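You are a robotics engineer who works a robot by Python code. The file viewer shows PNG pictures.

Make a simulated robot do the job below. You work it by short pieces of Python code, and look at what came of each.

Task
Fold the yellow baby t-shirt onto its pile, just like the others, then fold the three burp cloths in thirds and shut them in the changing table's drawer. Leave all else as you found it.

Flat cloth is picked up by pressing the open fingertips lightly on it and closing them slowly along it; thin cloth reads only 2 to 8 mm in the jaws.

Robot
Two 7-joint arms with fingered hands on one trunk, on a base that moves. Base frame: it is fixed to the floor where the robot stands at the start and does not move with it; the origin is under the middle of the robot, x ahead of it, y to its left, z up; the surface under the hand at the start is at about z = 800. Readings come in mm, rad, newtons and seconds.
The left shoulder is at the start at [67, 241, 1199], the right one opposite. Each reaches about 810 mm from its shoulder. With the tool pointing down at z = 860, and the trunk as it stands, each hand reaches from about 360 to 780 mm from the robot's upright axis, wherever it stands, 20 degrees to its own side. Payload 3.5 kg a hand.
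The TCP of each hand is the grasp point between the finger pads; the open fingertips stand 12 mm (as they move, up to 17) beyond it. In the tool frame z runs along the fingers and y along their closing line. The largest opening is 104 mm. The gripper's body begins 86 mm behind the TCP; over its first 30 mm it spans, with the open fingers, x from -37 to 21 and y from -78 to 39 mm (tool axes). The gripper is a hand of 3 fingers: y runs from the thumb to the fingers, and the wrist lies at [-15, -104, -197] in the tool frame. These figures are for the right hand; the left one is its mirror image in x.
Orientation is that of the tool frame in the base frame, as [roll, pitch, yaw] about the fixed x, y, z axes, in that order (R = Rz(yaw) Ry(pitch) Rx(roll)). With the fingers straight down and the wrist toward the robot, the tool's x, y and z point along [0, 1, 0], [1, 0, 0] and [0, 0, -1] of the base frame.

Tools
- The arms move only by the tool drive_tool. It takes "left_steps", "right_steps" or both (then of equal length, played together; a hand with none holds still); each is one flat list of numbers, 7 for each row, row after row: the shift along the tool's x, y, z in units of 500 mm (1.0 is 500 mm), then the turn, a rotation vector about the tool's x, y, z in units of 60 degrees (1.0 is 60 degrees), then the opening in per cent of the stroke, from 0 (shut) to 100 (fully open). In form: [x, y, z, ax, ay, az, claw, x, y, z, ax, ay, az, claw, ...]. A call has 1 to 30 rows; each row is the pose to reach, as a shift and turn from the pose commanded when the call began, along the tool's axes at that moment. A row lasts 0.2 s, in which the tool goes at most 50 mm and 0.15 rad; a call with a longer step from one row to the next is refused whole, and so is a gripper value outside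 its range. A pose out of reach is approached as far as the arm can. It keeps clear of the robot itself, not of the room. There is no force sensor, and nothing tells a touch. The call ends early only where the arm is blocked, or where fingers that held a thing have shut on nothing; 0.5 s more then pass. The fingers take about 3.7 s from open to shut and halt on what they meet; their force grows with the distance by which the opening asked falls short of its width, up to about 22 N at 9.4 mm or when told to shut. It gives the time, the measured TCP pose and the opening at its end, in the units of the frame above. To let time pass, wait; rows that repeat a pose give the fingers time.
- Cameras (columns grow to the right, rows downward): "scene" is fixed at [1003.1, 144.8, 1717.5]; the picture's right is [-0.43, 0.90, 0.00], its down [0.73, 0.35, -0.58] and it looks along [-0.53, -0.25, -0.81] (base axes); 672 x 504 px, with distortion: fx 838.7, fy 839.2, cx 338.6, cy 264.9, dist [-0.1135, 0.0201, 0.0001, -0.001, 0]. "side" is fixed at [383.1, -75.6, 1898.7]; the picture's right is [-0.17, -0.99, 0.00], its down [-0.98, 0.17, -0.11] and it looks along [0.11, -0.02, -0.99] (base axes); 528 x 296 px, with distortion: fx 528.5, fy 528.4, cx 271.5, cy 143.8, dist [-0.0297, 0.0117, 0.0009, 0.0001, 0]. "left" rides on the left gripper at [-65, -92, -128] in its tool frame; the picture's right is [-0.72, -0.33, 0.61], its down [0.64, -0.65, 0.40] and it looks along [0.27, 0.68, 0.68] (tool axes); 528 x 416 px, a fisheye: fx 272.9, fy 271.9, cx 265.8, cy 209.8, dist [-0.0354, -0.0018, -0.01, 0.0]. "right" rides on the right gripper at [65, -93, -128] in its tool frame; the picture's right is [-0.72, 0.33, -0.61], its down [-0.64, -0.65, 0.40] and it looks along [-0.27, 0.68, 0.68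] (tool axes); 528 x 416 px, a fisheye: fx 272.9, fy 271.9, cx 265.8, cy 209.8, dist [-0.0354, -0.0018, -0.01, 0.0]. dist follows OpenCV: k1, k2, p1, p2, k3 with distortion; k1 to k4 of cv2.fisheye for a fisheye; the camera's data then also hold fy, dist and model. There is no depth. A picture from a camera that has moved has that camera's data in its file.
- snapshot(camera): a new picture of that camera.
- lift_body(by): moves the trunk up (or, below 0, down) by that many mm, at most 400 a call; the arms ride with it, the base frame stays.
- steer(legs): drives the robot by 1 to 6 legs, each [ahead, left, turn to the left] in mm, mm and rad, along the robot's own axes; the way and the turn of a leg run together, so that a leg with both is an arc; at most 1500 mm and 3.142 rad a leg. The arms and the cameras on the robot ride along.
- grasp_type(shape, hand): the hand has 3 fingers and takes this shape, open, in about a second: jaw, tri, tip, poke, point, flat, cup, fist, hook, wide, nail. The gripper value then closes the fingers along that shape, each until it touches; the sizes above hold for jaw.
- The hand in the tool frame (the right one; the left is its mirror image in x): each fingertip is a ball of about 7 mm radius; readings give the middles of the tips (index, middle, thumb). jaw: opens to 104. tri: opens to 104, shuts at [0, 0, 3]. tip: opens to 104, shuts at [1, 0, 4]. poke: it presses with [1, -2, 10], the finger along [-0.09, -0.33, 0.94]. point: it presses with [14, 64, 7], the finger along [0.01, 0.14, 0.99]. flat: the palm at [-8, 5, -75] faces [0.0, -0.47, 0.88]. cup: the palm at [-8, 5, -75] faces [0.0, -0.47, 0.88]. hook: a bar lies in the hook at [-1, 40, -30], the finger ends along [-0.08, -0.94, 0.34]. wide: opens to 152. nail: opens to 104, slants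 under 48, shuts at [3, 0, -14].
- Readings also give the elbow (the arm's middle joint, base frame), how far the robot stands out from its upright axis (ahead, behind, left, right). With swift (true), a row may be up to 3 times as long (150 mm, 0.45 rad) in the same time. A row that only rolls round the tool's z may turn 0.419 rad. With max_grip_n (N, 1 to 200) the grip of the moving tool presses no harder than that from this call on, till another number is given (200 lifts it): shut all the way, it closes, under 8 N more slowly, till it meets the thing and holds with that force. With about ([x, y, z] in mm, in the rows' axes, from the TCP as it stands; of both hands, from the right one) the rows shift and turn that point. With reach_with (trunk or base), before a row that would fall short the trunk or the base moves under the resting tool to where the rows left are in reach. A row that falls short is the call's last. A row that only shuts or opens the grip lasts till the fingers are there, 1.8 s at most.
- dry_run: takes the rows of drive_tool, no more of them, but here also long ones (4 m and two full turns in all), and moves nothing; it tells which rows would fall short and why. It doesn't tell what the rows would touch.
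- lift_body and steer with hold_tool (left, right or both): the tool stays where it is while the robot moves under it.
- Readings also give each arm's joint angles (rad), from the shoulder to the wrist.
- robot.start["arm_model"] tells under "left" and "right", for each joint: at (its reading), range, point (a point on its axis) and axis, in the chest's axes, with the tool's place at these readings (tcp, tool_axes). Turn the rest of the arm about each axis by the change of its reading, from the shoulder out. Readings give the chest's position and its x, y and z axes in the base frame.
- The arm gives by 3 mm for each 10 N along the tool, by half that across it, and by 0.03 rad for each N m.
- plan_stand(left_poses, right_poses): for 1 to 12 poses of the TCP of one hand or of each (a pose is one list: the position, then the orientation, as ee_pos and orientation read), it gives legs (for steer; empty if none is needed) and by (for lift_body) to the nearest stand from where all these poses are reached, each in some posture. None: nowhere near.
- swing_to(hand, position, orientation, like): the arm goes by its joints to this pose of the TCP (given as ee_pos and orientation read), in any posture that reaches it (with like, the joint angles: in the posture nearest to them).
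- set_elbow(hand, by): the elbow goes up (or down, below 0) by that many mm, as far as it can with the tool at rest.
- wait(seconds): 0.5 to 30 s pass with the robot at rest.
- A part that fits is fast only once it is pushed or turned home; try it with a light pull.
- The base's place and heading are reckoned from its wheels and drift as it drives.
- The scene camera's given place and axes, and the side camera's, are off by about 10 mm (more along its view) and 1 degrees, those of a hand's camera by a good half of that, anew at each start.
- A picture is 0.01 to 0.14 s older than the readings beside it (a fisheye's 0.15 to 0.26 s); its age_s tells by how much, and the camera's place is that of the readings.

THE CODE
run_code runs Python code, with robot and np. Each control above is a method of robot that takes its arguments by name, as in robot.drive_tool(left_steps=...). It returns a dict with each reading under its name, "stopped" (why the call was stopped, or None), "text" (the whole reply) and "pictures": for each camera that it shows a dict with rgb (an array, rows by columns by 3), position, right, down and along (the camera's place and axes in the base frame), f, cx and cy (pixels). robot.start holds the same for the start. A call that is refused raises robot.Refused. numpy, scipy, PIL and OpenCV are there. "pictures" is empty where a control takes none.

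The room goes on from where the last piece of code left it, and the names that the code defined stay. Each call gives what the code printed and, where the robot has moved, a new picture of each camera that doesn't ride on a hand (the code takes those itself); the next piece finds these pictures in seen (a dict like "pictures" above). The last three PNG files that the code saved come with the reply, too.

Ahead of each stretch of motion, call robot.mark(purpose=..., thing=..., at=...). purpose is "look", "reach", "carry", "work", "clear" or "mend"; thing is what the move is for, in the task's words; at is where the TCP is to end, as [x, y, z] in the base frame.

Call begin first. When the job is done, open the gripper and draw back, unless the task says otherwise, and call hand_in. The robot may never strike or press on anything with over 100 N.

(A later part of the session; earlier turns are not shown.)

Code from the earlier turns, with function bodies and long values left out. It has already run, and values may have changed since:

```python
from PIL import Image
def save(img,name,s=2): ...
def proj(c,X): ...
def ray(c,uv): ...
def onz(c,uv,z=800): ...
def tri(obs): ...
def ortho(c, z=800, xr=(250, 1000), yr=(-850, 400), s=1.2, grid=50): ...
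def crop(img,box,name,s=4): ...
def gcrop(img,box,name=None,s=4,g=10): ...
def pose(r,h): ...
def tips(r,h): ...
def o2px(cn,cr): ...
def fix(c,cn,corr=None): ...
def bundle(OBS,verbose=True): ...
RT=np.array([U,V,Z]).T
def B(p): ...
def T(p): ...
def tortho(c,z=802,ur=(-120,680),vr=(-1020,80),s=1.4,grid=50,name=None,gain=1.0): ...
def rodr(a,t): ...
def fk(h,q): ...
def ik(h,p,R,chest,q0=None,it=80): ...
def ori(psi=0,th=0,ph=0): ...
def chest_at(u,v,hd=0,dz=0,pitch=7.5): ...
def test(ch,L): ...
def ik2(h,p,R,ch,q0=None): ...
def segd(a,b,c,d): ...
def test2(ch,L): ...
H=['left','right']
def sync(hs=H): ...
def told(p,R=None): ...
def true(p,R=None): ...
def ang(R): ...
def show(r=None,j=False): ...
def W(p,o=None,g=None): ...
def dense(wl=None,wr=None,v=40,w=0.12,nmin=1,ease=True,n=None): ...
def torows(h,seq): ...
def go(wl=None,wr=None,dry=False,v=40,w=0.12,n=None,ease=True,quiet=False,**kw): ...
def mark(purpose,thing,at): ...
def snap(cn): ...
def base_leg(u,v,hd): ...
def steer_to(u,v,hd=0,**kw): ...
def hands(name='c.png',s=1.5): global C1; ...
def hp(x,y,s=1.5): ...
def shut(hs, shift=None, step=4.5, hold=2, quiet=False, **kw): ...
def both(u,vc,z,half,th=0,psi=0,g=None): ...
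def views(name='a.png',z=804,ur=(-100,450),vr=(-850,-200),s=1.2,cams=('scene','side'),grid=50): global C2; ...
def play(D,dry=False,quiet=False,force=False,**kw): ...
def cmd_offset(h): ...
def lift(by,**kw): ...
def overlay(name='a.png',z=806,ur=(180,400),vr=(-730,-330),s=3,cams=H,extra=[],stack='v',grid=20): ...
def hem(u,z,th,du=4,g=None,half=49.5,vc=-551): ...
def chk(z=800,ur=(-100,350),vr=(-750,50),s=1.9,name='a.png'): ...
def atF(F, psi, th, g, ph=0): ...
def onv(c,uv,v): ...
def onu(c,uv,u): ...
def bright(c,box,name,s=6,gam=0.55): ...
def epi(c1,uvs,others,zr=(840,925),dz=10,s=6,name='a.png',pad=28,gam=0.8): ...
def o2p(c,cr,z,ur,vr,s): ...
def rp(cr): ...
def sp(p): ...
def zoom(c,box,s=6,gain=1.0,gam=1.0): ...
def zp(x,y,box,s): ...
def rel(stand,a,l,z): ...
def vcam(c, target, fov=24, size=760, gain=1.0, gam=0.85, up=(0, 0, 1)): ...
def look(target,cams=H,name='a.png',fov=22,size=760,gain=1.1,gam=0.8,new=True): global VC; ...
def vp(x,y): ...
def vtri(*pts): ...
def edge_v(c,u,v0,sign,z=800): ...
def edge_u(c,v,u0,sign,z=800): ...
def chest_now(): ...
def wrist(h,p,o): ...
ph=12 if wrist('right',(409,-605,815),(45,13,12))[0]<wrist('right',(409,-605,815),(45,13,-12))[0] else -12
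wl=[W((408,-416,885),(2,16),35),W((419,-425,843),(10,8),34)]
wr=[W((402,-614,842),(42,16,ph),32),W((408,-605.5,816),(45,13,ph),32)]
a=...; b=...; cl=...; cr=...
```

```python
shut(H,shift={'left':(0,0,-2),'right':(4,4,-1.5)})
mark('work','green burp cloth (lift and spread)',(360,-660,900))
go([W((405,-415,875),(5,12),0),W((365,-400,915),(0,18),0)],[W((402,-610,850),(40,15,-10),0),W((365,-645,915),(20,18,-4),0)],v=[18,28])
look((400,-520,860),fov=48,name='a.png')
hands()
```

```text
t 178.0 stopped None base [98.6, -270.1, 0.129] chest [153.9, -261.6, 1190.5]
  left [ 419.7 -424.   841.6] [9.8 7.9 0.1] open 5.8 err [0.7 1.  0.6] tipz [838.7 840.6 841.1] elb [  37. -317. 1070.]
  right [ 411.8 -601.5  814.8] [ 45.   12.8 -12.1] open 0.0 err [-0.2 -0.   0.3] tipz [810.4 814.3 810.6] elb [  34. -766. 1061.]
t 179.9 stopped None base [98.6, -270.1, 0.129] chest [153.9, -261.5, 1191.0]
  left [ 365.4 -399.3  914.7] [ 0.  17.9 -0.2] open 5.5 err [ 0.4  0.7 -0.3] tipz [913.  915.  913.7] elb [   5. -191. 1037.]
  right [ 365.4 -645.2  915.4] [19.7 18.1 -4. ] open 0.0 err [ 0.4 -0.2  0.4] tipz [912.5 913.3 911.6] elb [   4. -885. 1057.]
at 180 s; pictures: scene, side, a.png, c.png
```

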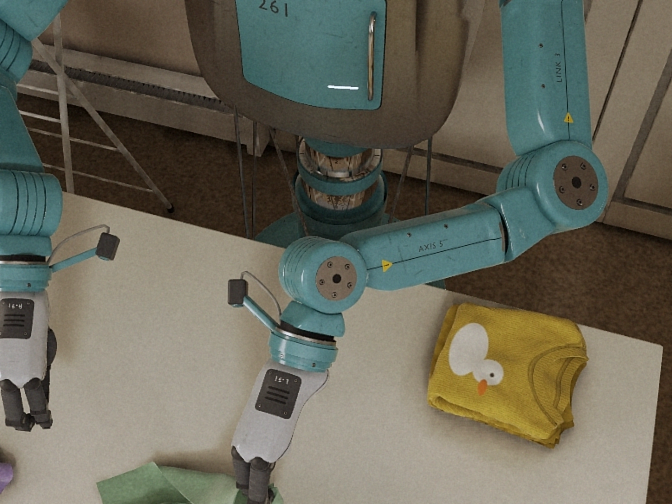

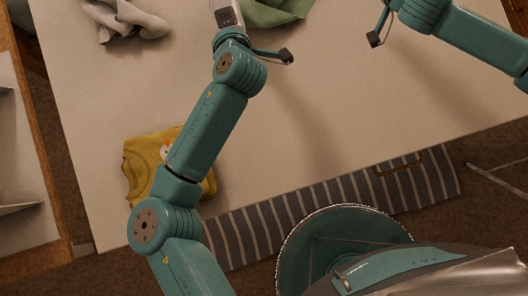

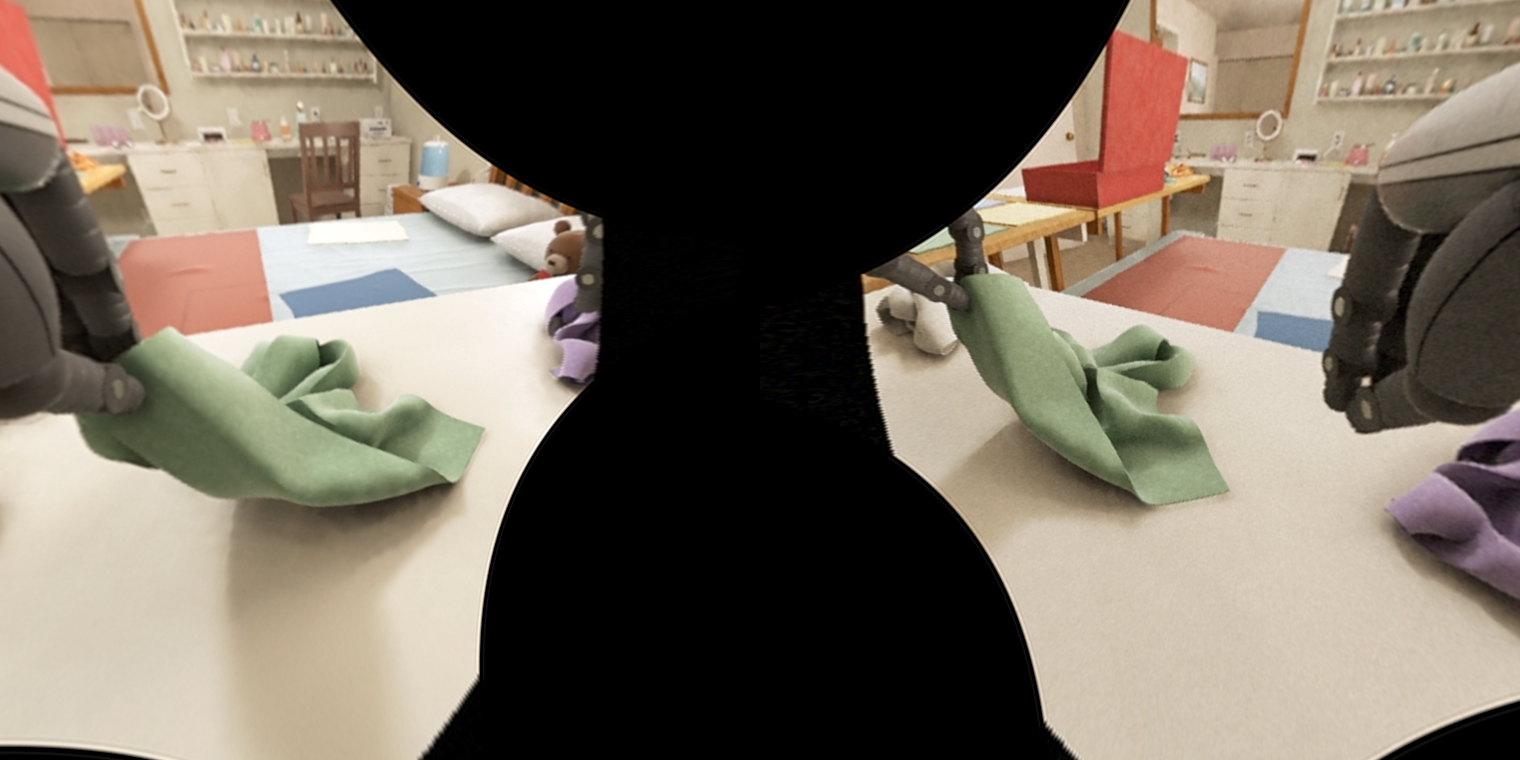

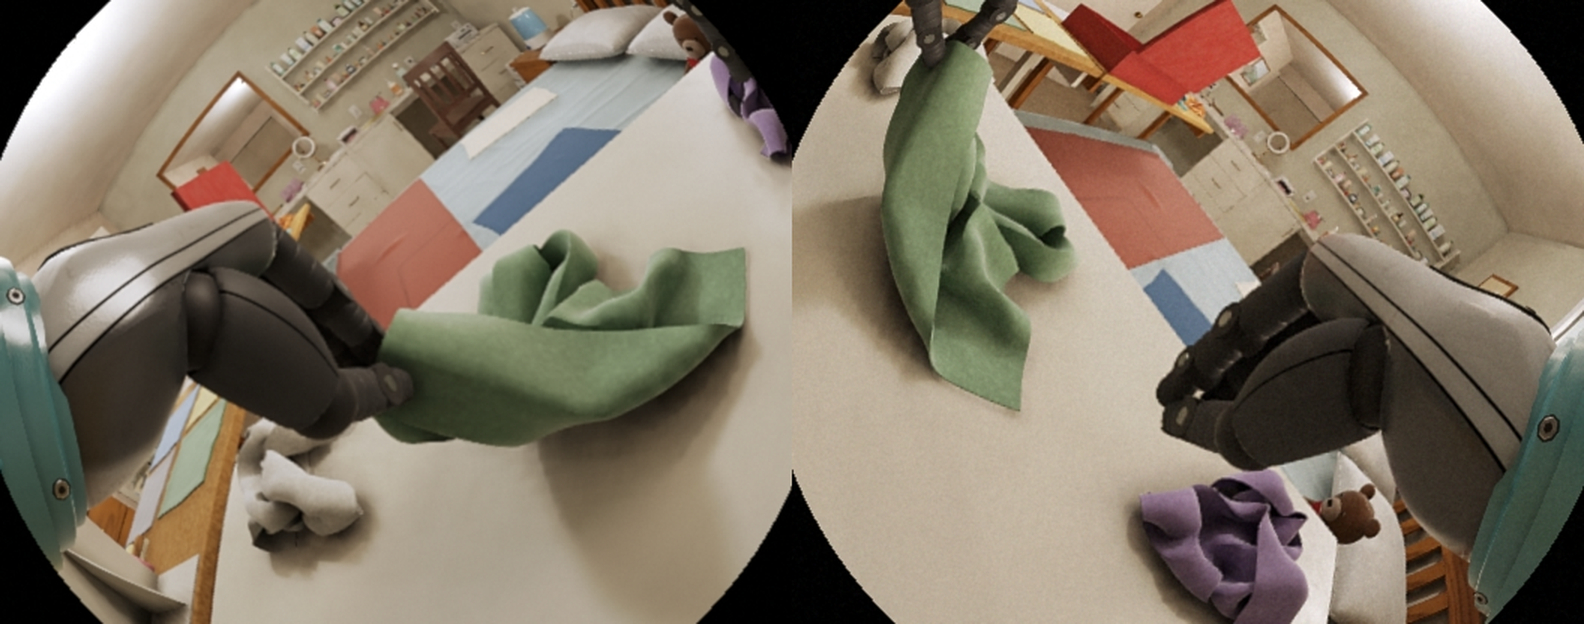

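```python
print('A',vtri((485,429),(1228,491)))
print('B',vtri((458,482),(1148,504)))
cr=snap('right')
tortho(cr,z=803,ur=(300,560),vr=(-720,-440),s=3.5,grid=20,name='a.png')
for o in [(45,1,0),(20,1,0),(0,1,0),(20,1,-10),(45,1,-20)]:
    print(o,end=' '); go(None,[W((395,-600,812),o,32)],dry=True)
```

```text
A (array([ 380.5, -599.9,  804.9]), [[0.1, 0.1], [0.1, -0.1]])
B (array([ 344. , -556. ,  806.3]), [[-0.1, -0.2], [-0.2, 0.1]])
(45, 1, 0) 7 rows: right hand would fall short: row 6, 7 (row 6: the arm is stretched; short by 7.0 mm and 0.035 rad; the last pose is in reach with the trunk moved by -150.0 mm; with reach_with the robot looks for a place from which the rows are in reach)
(20, 1, 0) 7 rows: every row is in reach
(0, 1, 0) 7 rows: every row is in reach
(20, 1, -10) 7 rows: every row is in reach
(45, 1, -20) 7 rows: every row is in reach
at 180 s; pictures: scene, side, a.png
```

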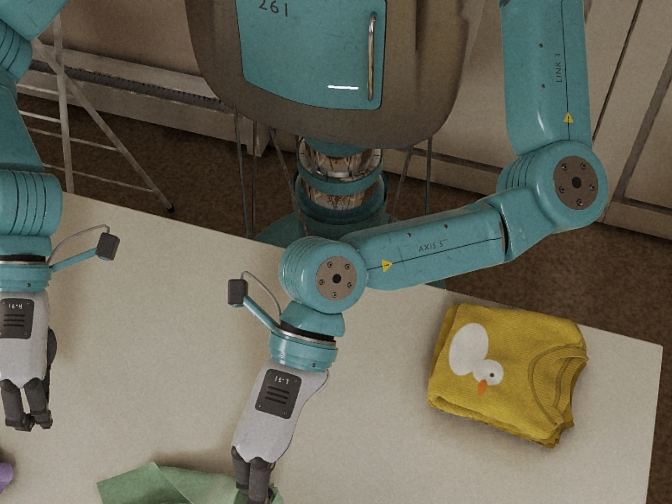

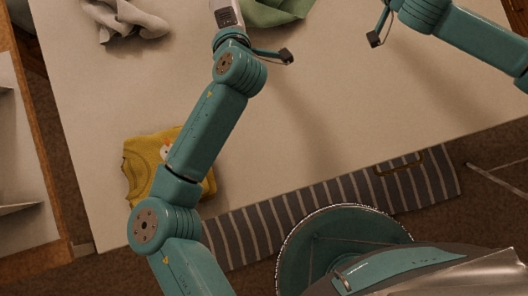

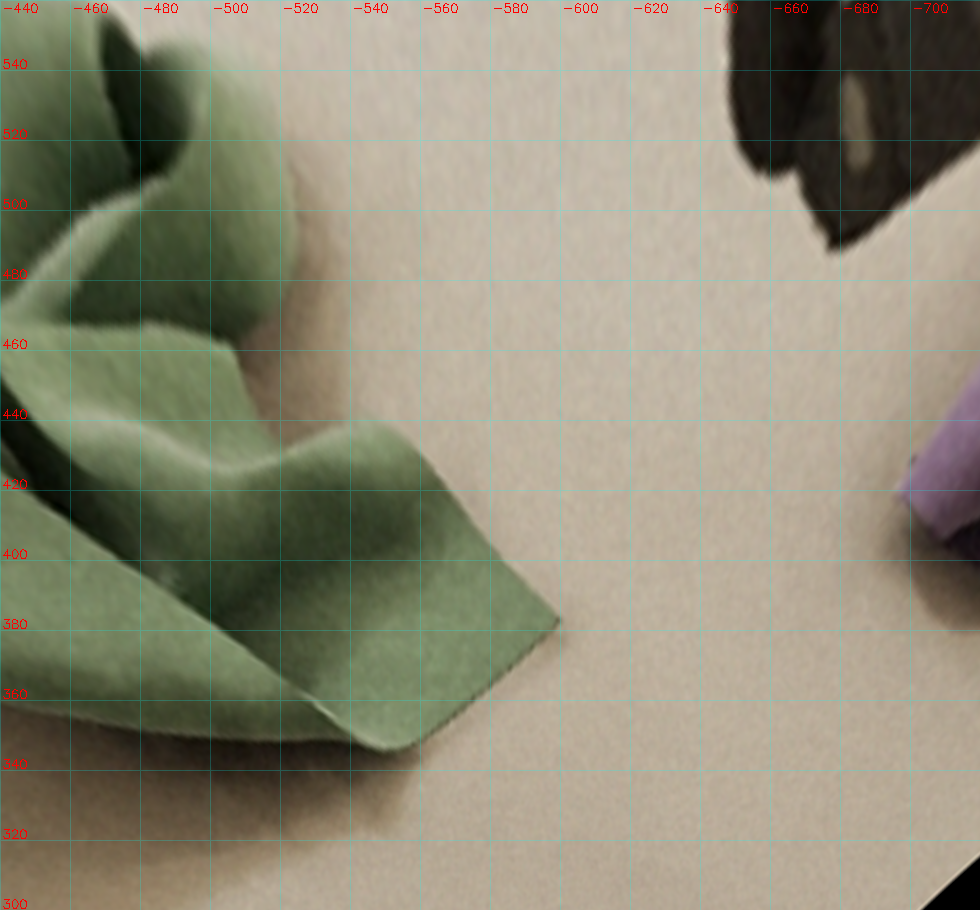

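```python
mark('mend','right corner of the green burp cloth',(380,-575,811))
go(None,[W((376,-595,860),(33,8,-1),26),W((380,-575,825),(40,0,0),30),W((380,-575,811),(40,0,0),30)],v=[35,25,9])
cl=snap('left'); cr=snap('right')
a=vcam(cl,(380,-575,810),16,760,1.2,0.75)[0]; b=vcam(cr,(380,-575,805),24,760,1.2,0.75)[0]
Image.fromarray(np.hstack([a,b])).save('a.png')
shut(['right'],shift={'right':(3,3,0)},step=3.5)
cl=snap('left'); cr=snap('right')
a=vcam(cl,(380,-575,810),16,760,1.2,0.75)[0]; b=vcam(cr,(380,-575,805),24,760,1.2,0.75)[0]
Image.fromarray(np.hstack([a,b])).save('b.png')
```

```text
Traceback (most recent call last):
  File "code93", line 3, in <module>
    go(None,[W((376,-595,860),(33,8,-1),26),W((380,-575,825),(40,0,0),30),W((380,-575,811),(40,0,0),30)],v=[35,25,9])
    ~~^^^^^^^^^^^^^^^^^^^^^^^^^^^^^^^^^^^^^^^^^^^^^^^^^^^^^^^^^^^^^^^^^^^^^^^^^^^^^^^^^^^^^^^^^^^^^^^^^^^^^^^^^^^^^^^
  File "code10", line 75, in go
    return play(dense(wl,wr,v=v,w=w,n=n,ease=ease),dry=dry,quiet=quiet,**kw)
  File "code20", line 12, in play
    if not ok: raise RuntimeError('not in reach: '+txt)
               ^^^^^^^^^^^^^^^^^^^^^^^^^^^^^^^^^^^^^^^^
RuntimeError: not in reach: right hand would fall short: row 7, 8, 9 (row 7: the arm is stretched; short by 4.0 mm and 0.017 rad; the last pose is in reach with the trunk moved by -100.0 mm; with reach_with the robot looks for a place from which the rows are in reach)
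at 180 s; pictures: scene, side
```

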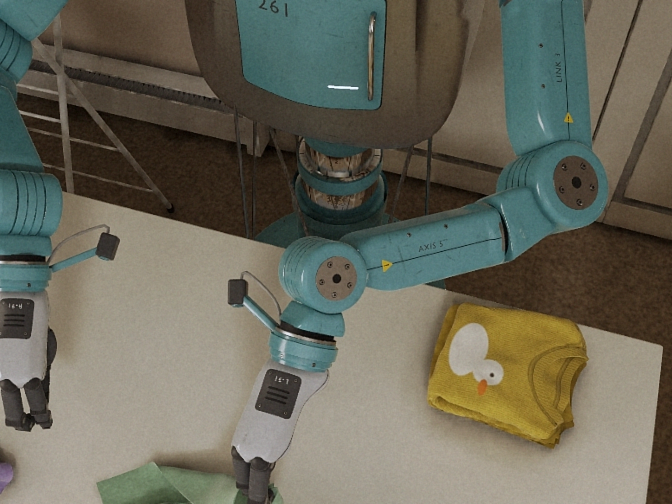

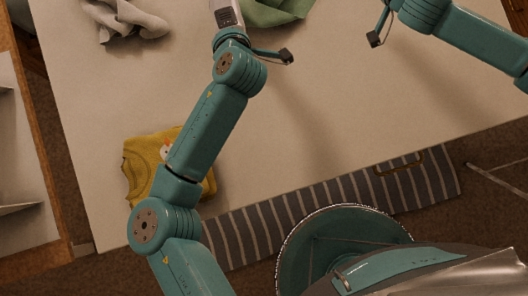

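```python
o=(30,1,-4)
go(None,[W((376,-595,860),(27,8,-4),26),W((381,-577,825),o,30),W((381,-577,811.5),o,30)],v=[35,25,9])
cl=snap('left'); cr=snap('right')
a=vcam(cl,(380,-575,810),16,760,1.2,0.75)[0]; b=vcam(cr,(380,-575,805),24,760,1.2,0.75)[0]
Image.fromarray(np.hstack([a,b])).save('a.png')
shut(['right'],shift={'right':(2,1,0)},step=3.5)
cl=snap('left'); cr=snap('right')
a=vcam(cl,(380,-575,810),16,760,1.2,0.75)[0]; b=vcam(cr,(380,-575,805),24,760,1.2,0.75)[0]
Image.fromarray(np.hstack([a,b])).save('b.png')
```

```text
t 182.5 stopped None base [98.6, -270.1, 0.129] chest [153.7, -261.5, 1191.0]
  left [ 365.  -399.3  915.1] [ 0.  17.9 -0.2] open 5.5 err [0.  0.7 0.1] tipz [913.4 915.4 914.1] elb [   5. -191. 1037.]
  right [ 380.9 -576.7  812.5] [29.9  1.1 -4. ] open 31.3 err [-0.1  0.3  1. ] tipz [808.6 809.1 808.8] elb [  38. -738. 1073.]
t 185.3 stopped None base [98.6, -270.1, 0.129] chest [153.6, -261.6, 1191.0]
  left [ 364.9 -399.4  915.2] [ 0.  17.9 -0.2] open 5.5 err [-0.1  0.6  0.2] tipz [913.5 915.5 914.2] elb [   5. -191. 1037.]
  right [ 383.5 -576.   812.4] [29.9  1.1 -3.9] open 5.3 err [0.5 0.  0.9] tipz [808.9 810.9 811.3] elb [  38. -730. 1077.]
at 185 s; pictures: scene, side, a.png, b.png
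```

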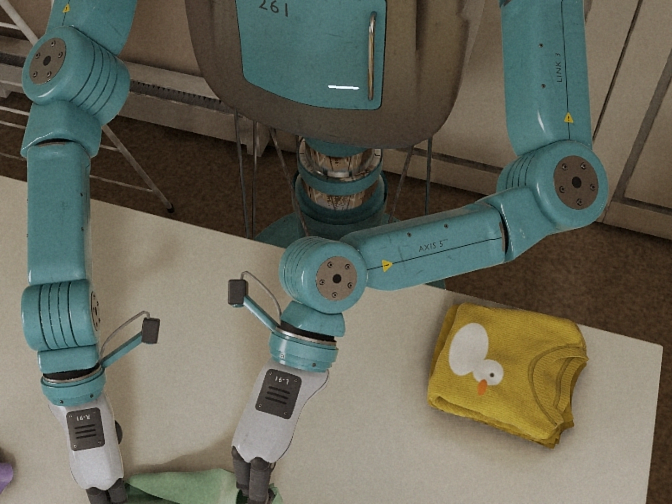

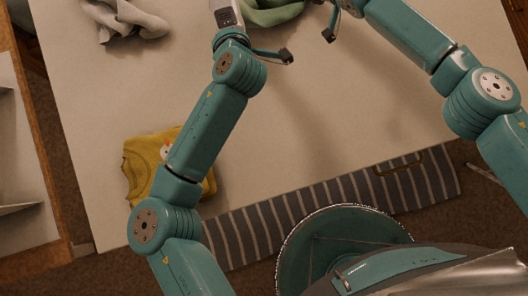

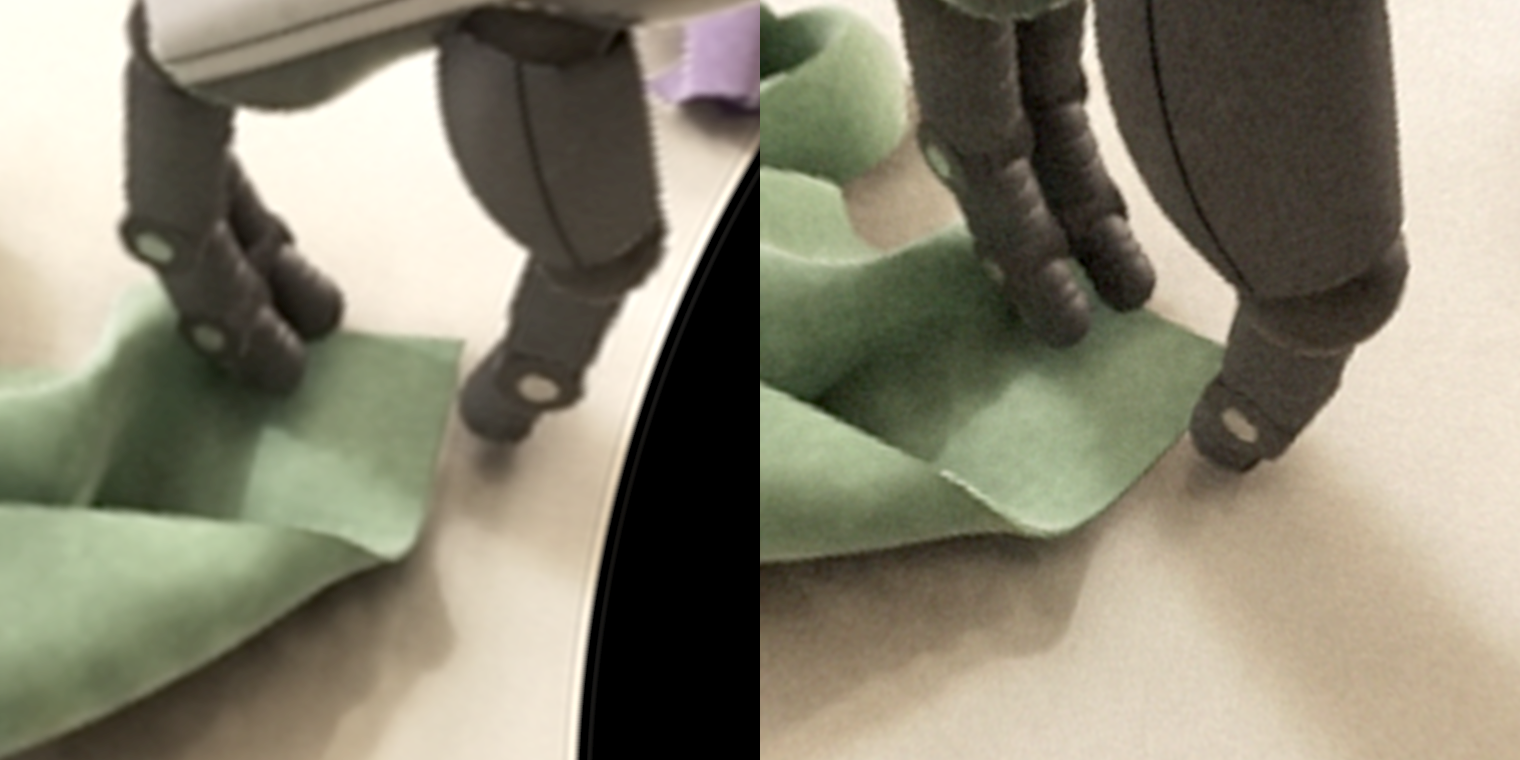

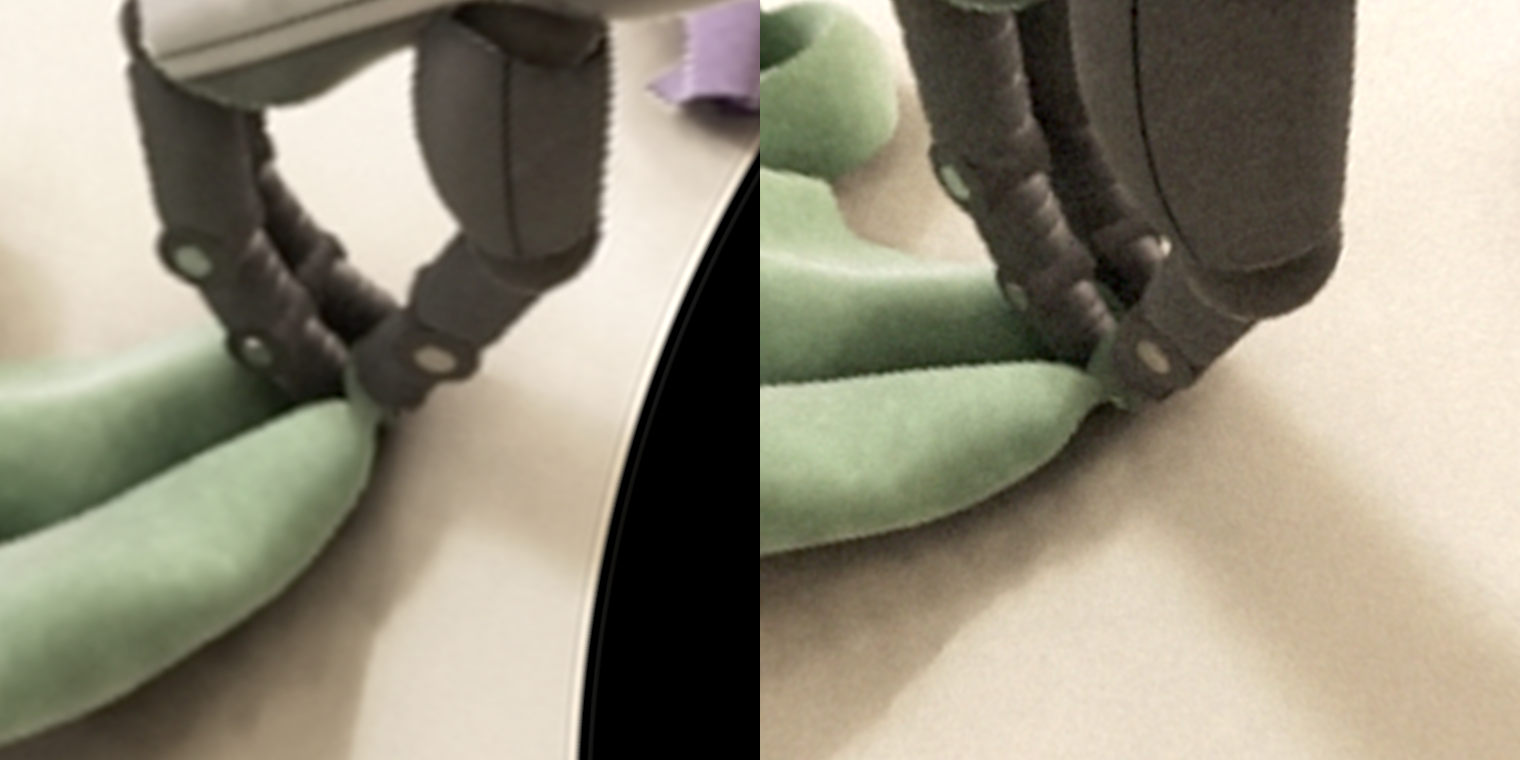

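```python
mark('work','green burp cloth (lift and spread)',(290,-650,1090))
go([W((355,-400,935),(0,18),0),W((325,-405,1000),(-5,24),0),W((290,-405,1090),(-10,30),0)],[W((370,-595,870),(25,10,-3),0),W((330,-635,980),(15,22),0),W((290,-650,1090),(10,30),0)],v=[28,36,36])
hands()
sc=snap('scene'); zoom(sc,(0,150,400,504),3,1.3,0.85).save('a.png')
```

```text
t 187.8 stopped None base [98.6, -270.1, 0.129] chest [153.7, -261.5, 1190.9]
  left [ 289.7 -406.  1091.4] [-9.6 30.2 -0.3] open 5.1 err [-0.3 -1.   1.4] tipz [1093.2 1093.2 1088.8] elb [   0. -132. 1083.]
  right [ 289.  -649.3 1091.2] [ 9.6 30.3  0.2] open 2.5 err [-1.   0.7  1.2] tipz [1093.3 1090.9 1088.6] elb [  -4. -931. 1102.]
at 188 s; pictures: scene, side, c.png, a.png
```

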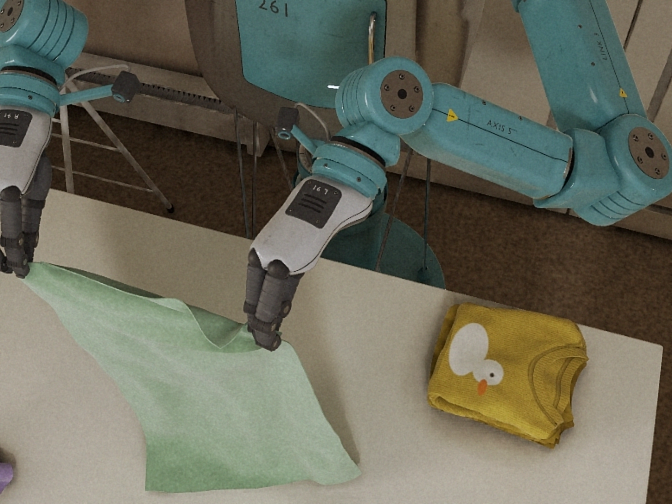

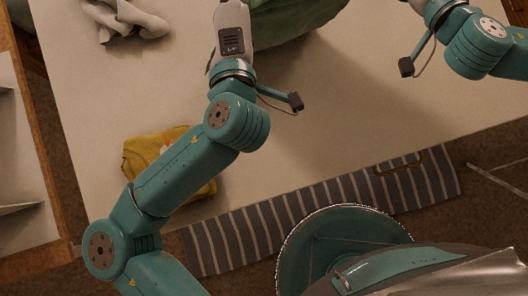

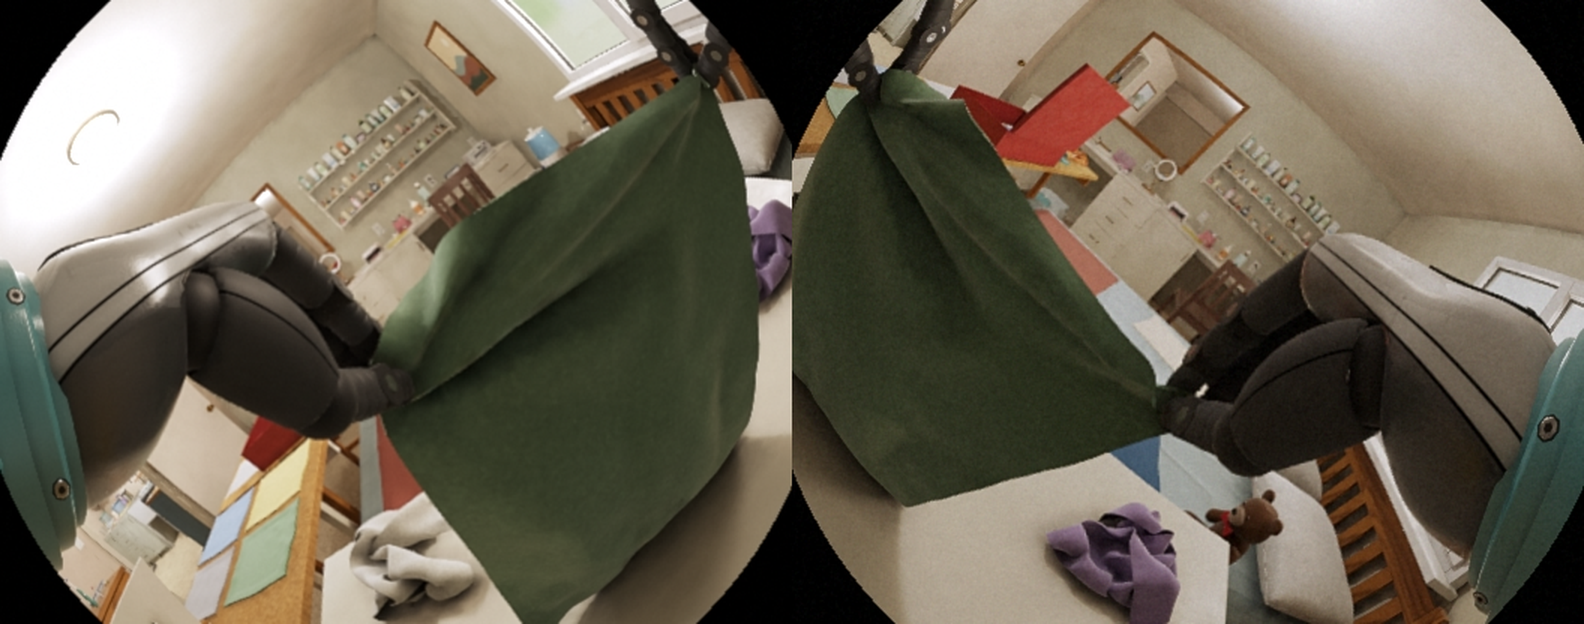

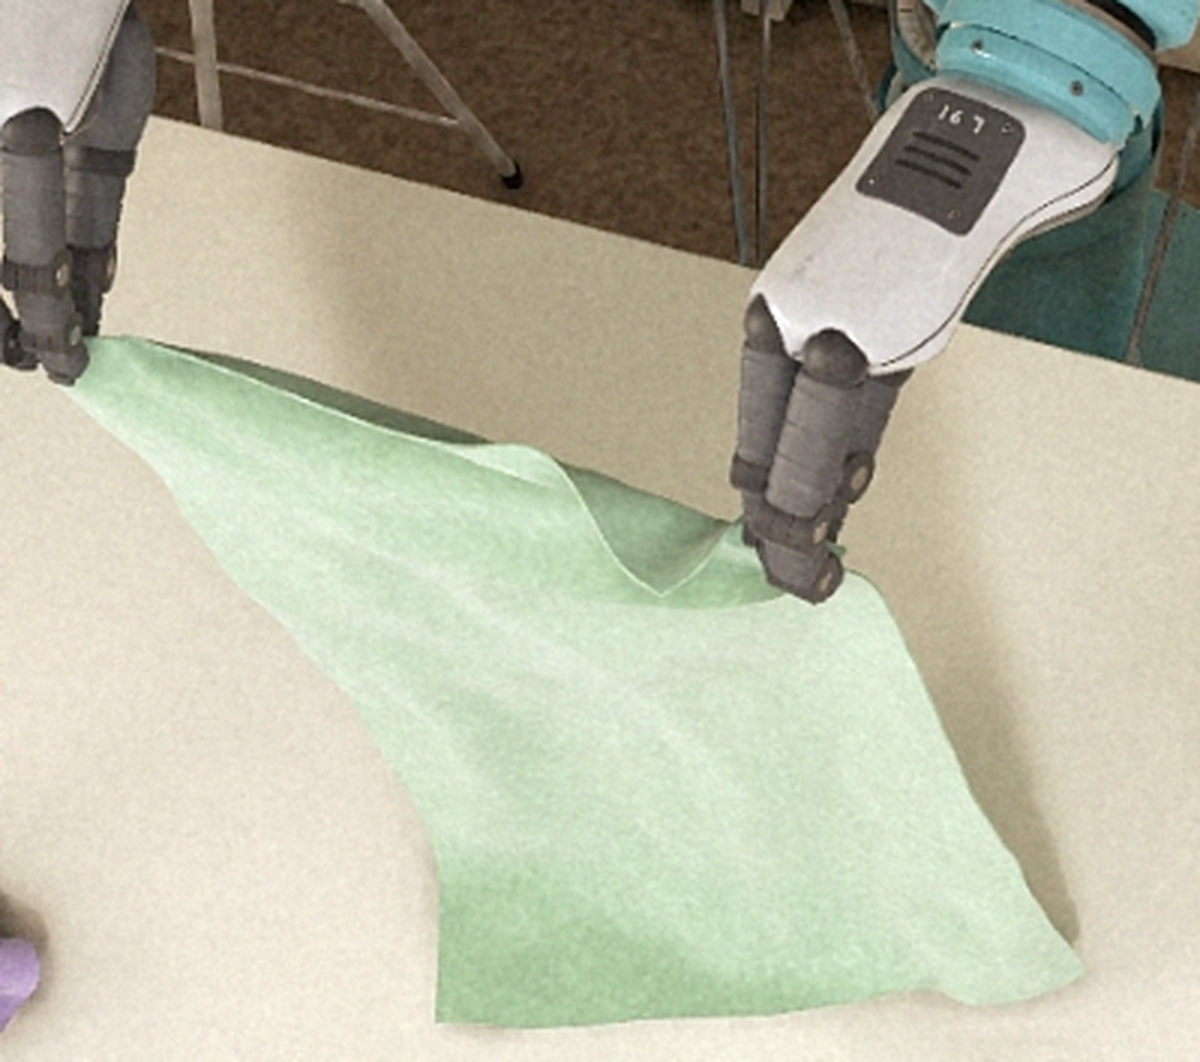

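```python
def sp(x,y,box=(0,150),s=3): return (sc,zp(x,y,box,s))
def t3(*obs):
    X,e=tri(list(obs)); return np.round(T(X),1),e
print('E',t3(sp(660,595),hp(963,100)))
print('D',t3(sp(437,1022),hp(905,506)))
print('G',t3(sp(1085,968),hp(531,623)))
print('G z', T(onz(*sp(1085,968),803)))
```

```text
E (array([ 330.4, -438. , 1109.8]), [[-6.1, 2.2], [-4.0, -3.1]])
D (array([ 353.6, -564. ,  741.3]), [[1.2, -0.2], [0.8, 0.3]])
G (array([ 293.1, -319.3,  841.3]), [[-4.0, 0.8], [-2.3, 2.5]])
G z [[ 276.07528123 -318.83708506  803.        ]]
at 188 s; pictures: none, as the robot has not moved
```

```python
print('D on table', T(onz(*sp(437,1022),802)), 'touch',T(onz(*hp(905,506),802)))
cl=snap('left'); cr=snap('right')
a=vcam(cl,(310,-500,900),50,760,1.5,0.6)[0]; b=vcam(cr,(310,-520,900),50,760,1.5,0.6)[0]
Image.fromarray(np.hstack([a,b])).save('a.png')
zoom(snap('side'),(170,0,400,110),6,1.8,0.7).save('b.png')
```

```text
D on table [[ 371.35716675 -544.93415812  802.        ]] touch [[ 321.68449609 -569.12126751  802.        ]]
at 189 s; pictures: a.png, b.png
```

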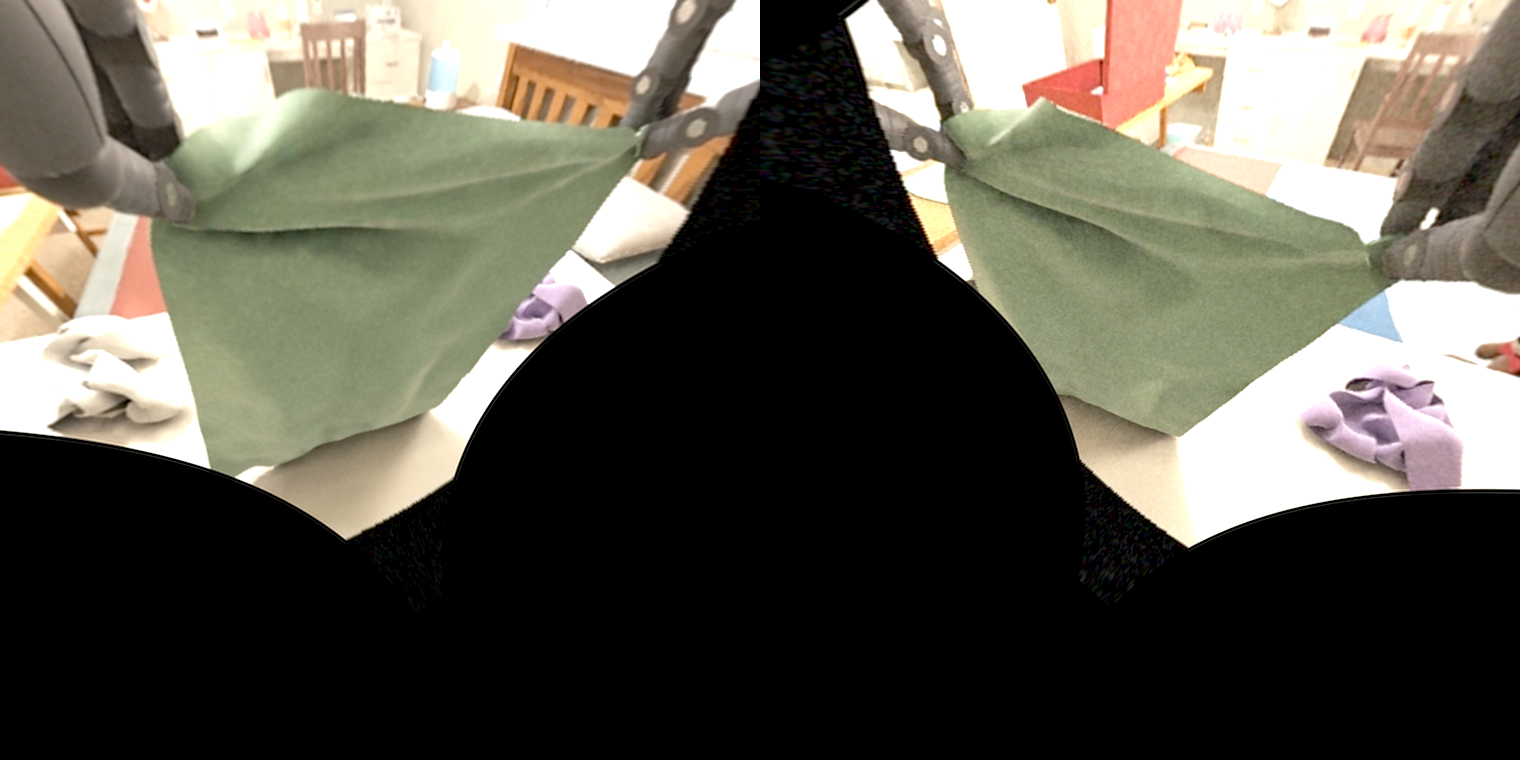

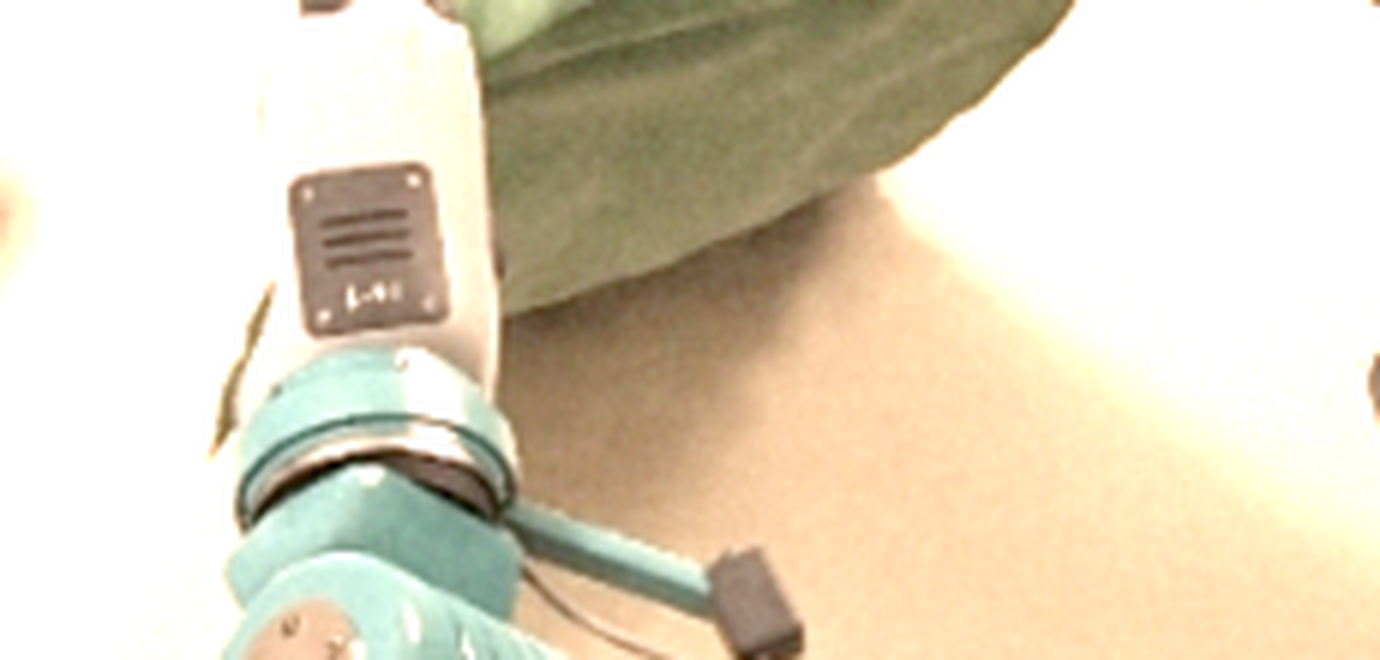

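```python
wl=[W((345,-418,1100),(-10,32),0),W((395,-424,1102),(-10,35),0),W((365,-424,1070),(-12,35),0),W((250,-424,955),(-20,30),0),W((150,-424,862),(-30,22),0),W((100,-424,832),(-35,18),0)]
wr=[W((345,-653,1135),(10,32),0),W((395,-655,1168),(10,35),0),W((358,-655,1134),(12,35),0),W((222,-655,1000),(15,28),0),W((95,-655,878),(20,15),0),W((36,-655,830),(22,8),0)]
for a,b in zip(wl,wr): print(round(np.linalg.norm(a[0]-b[0]),1),end=' ')
if go(wl,wr,dry=True,v=[30,30,25,32,32,22]):
    mark('work','green burp cloth (lay flat)',(36,-655,830))
    go(wl[:2],wr[:2],v=28,quiet=True)
    zoom(snap('scene'),(0,150,400,504),2,1.3,0.85).save('b.png')
    go(wl[2:],wr[2:],v=[25,32,32,22])
    views('a.png',z=803,ur=(-40,460),vr=(-740,-340),s=1.9,cams=('scene','side'))
    hands()
```

```text
237.6 240.2 239.8 237.0 238.0 239.7 23 rows: every row is in reach
t 195.2 stopped None base [98.6, -270.1, 0.129] chest [154.1, -261.6, 1190.3]
  left [ 100.1 -423.8  832.3] [-34.8  18.1  -0.3] open 4.6 err [0.1 0.2 0.3] tipz [832.8 830.8 829.7] elb [-134.  -63. 1009.]
  right [  36.1 -654.4  830.2] [21.9  7.8 -0.1] open 2.5 err [0.1 0.6 0.2] tipz [827.5 827.7 828.7] elb [-139. -991. 1012.]
at 195 s; pictures: scene, side, b.png, a.png, c.png
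```

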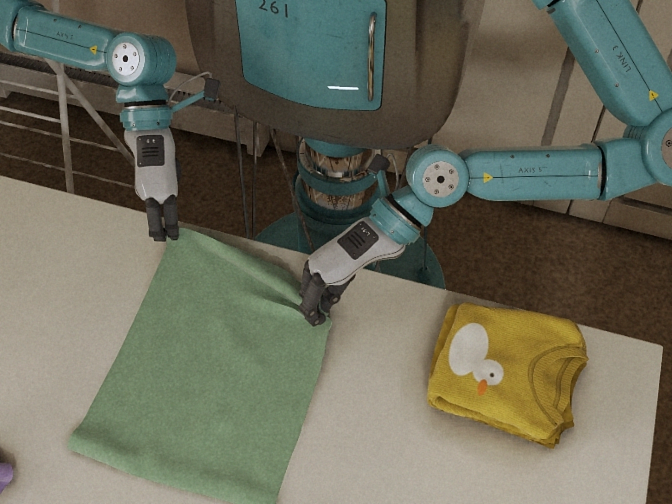

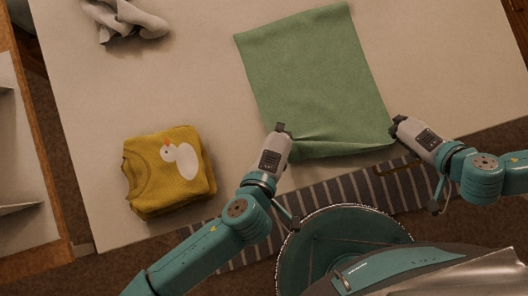

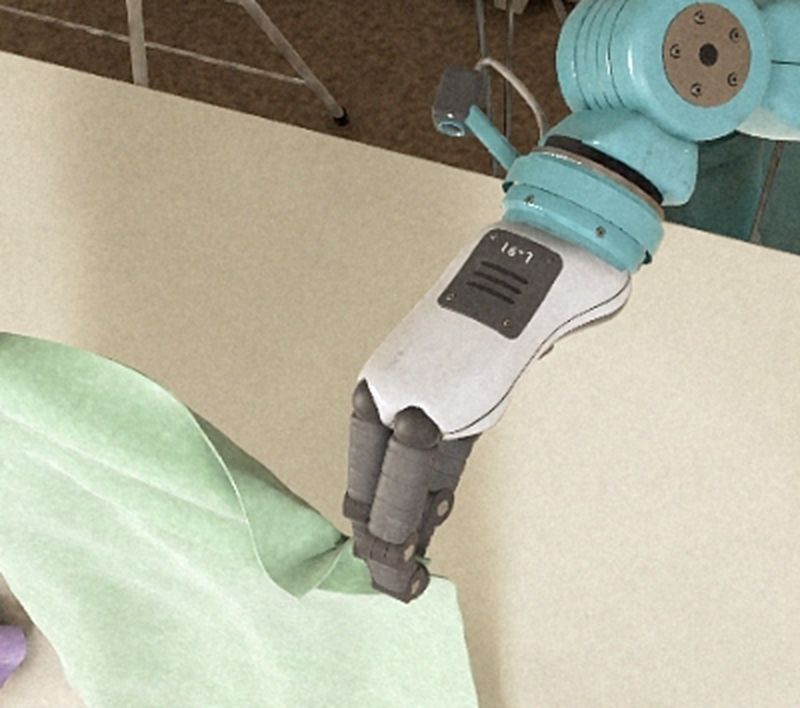

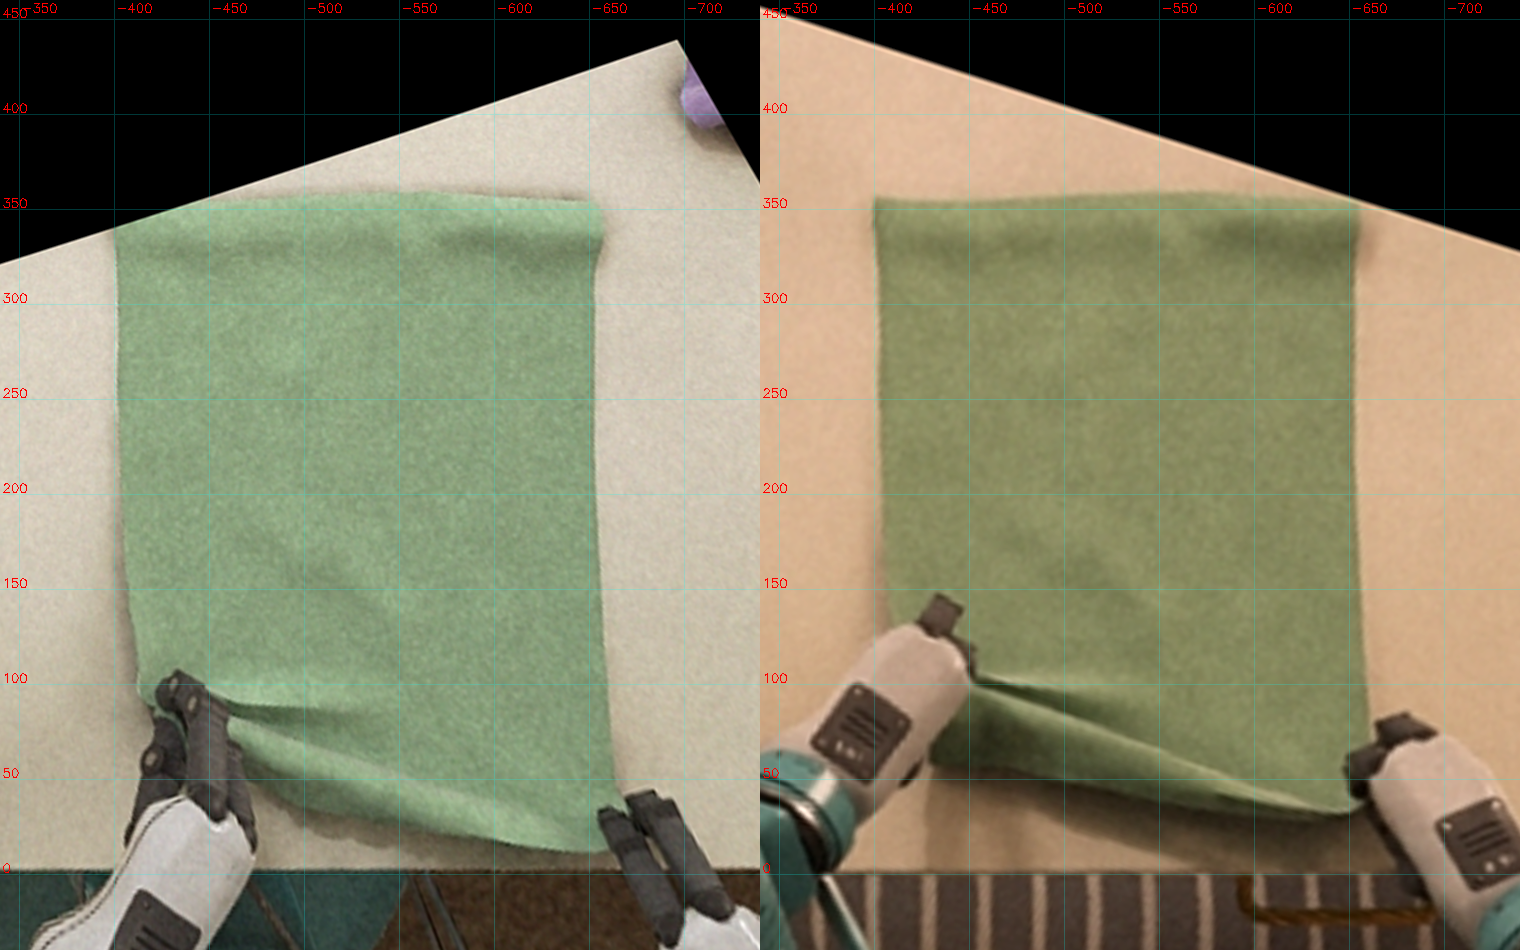

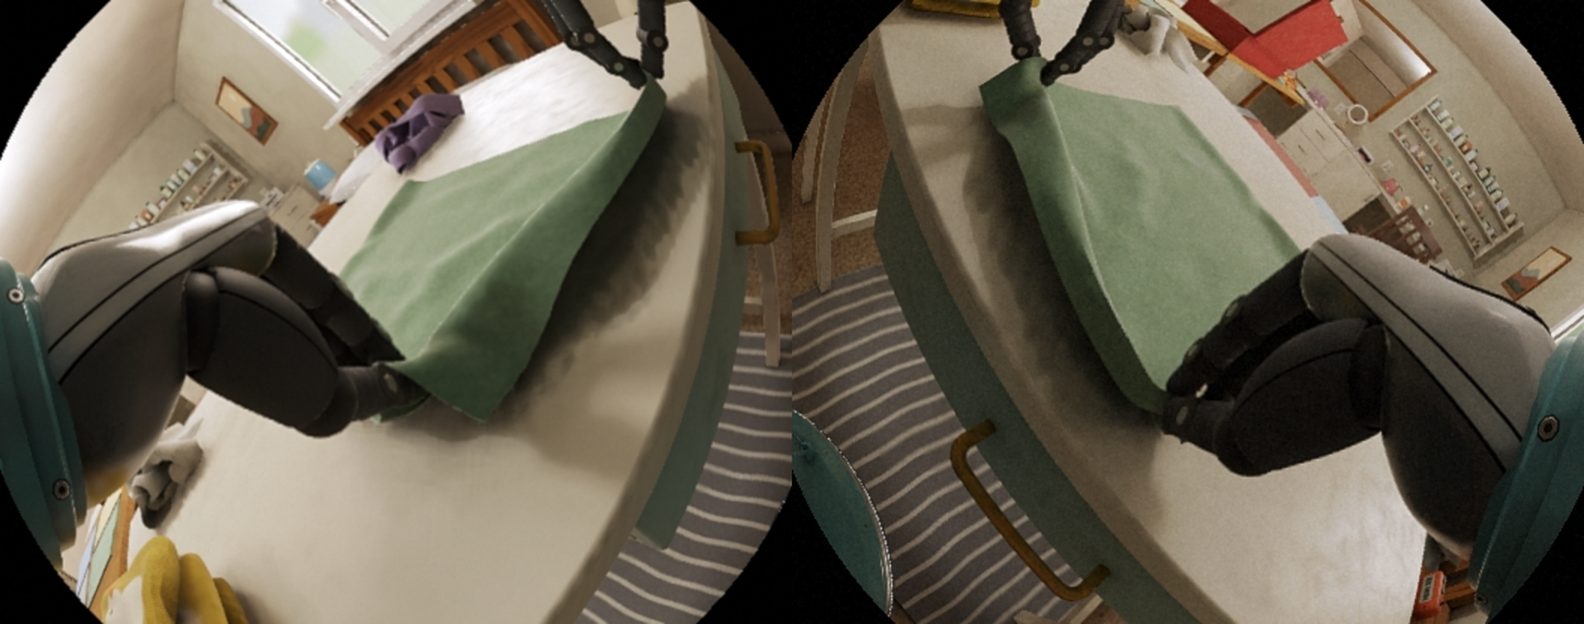

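```python
sc=snap('scene'); cl=snap('left'); cr=snap('right')
zoom(sc,(50,390,310,504),6,1.35,0.9).save('a.png')
a=vcam(cl,(340,-640,805),9,760,1.2,0.75)[0]; b=vcam(cr,(345,-440,805),12,760,1.2,0.75)[0]
Image.fromarray(np.hstack([a,b])).save('b.png')
a=vcam(cl,(75,-440,820),28,760,1.3,0.7)[0]; b=vcam(cr,(75,-440,820),16,760,1.3,0.7)[0]
Image.fromarray(np.hstack([a,b])).save('c.png')
```

```text
at 195 s; pictures: a.png, b.png, c.png
```

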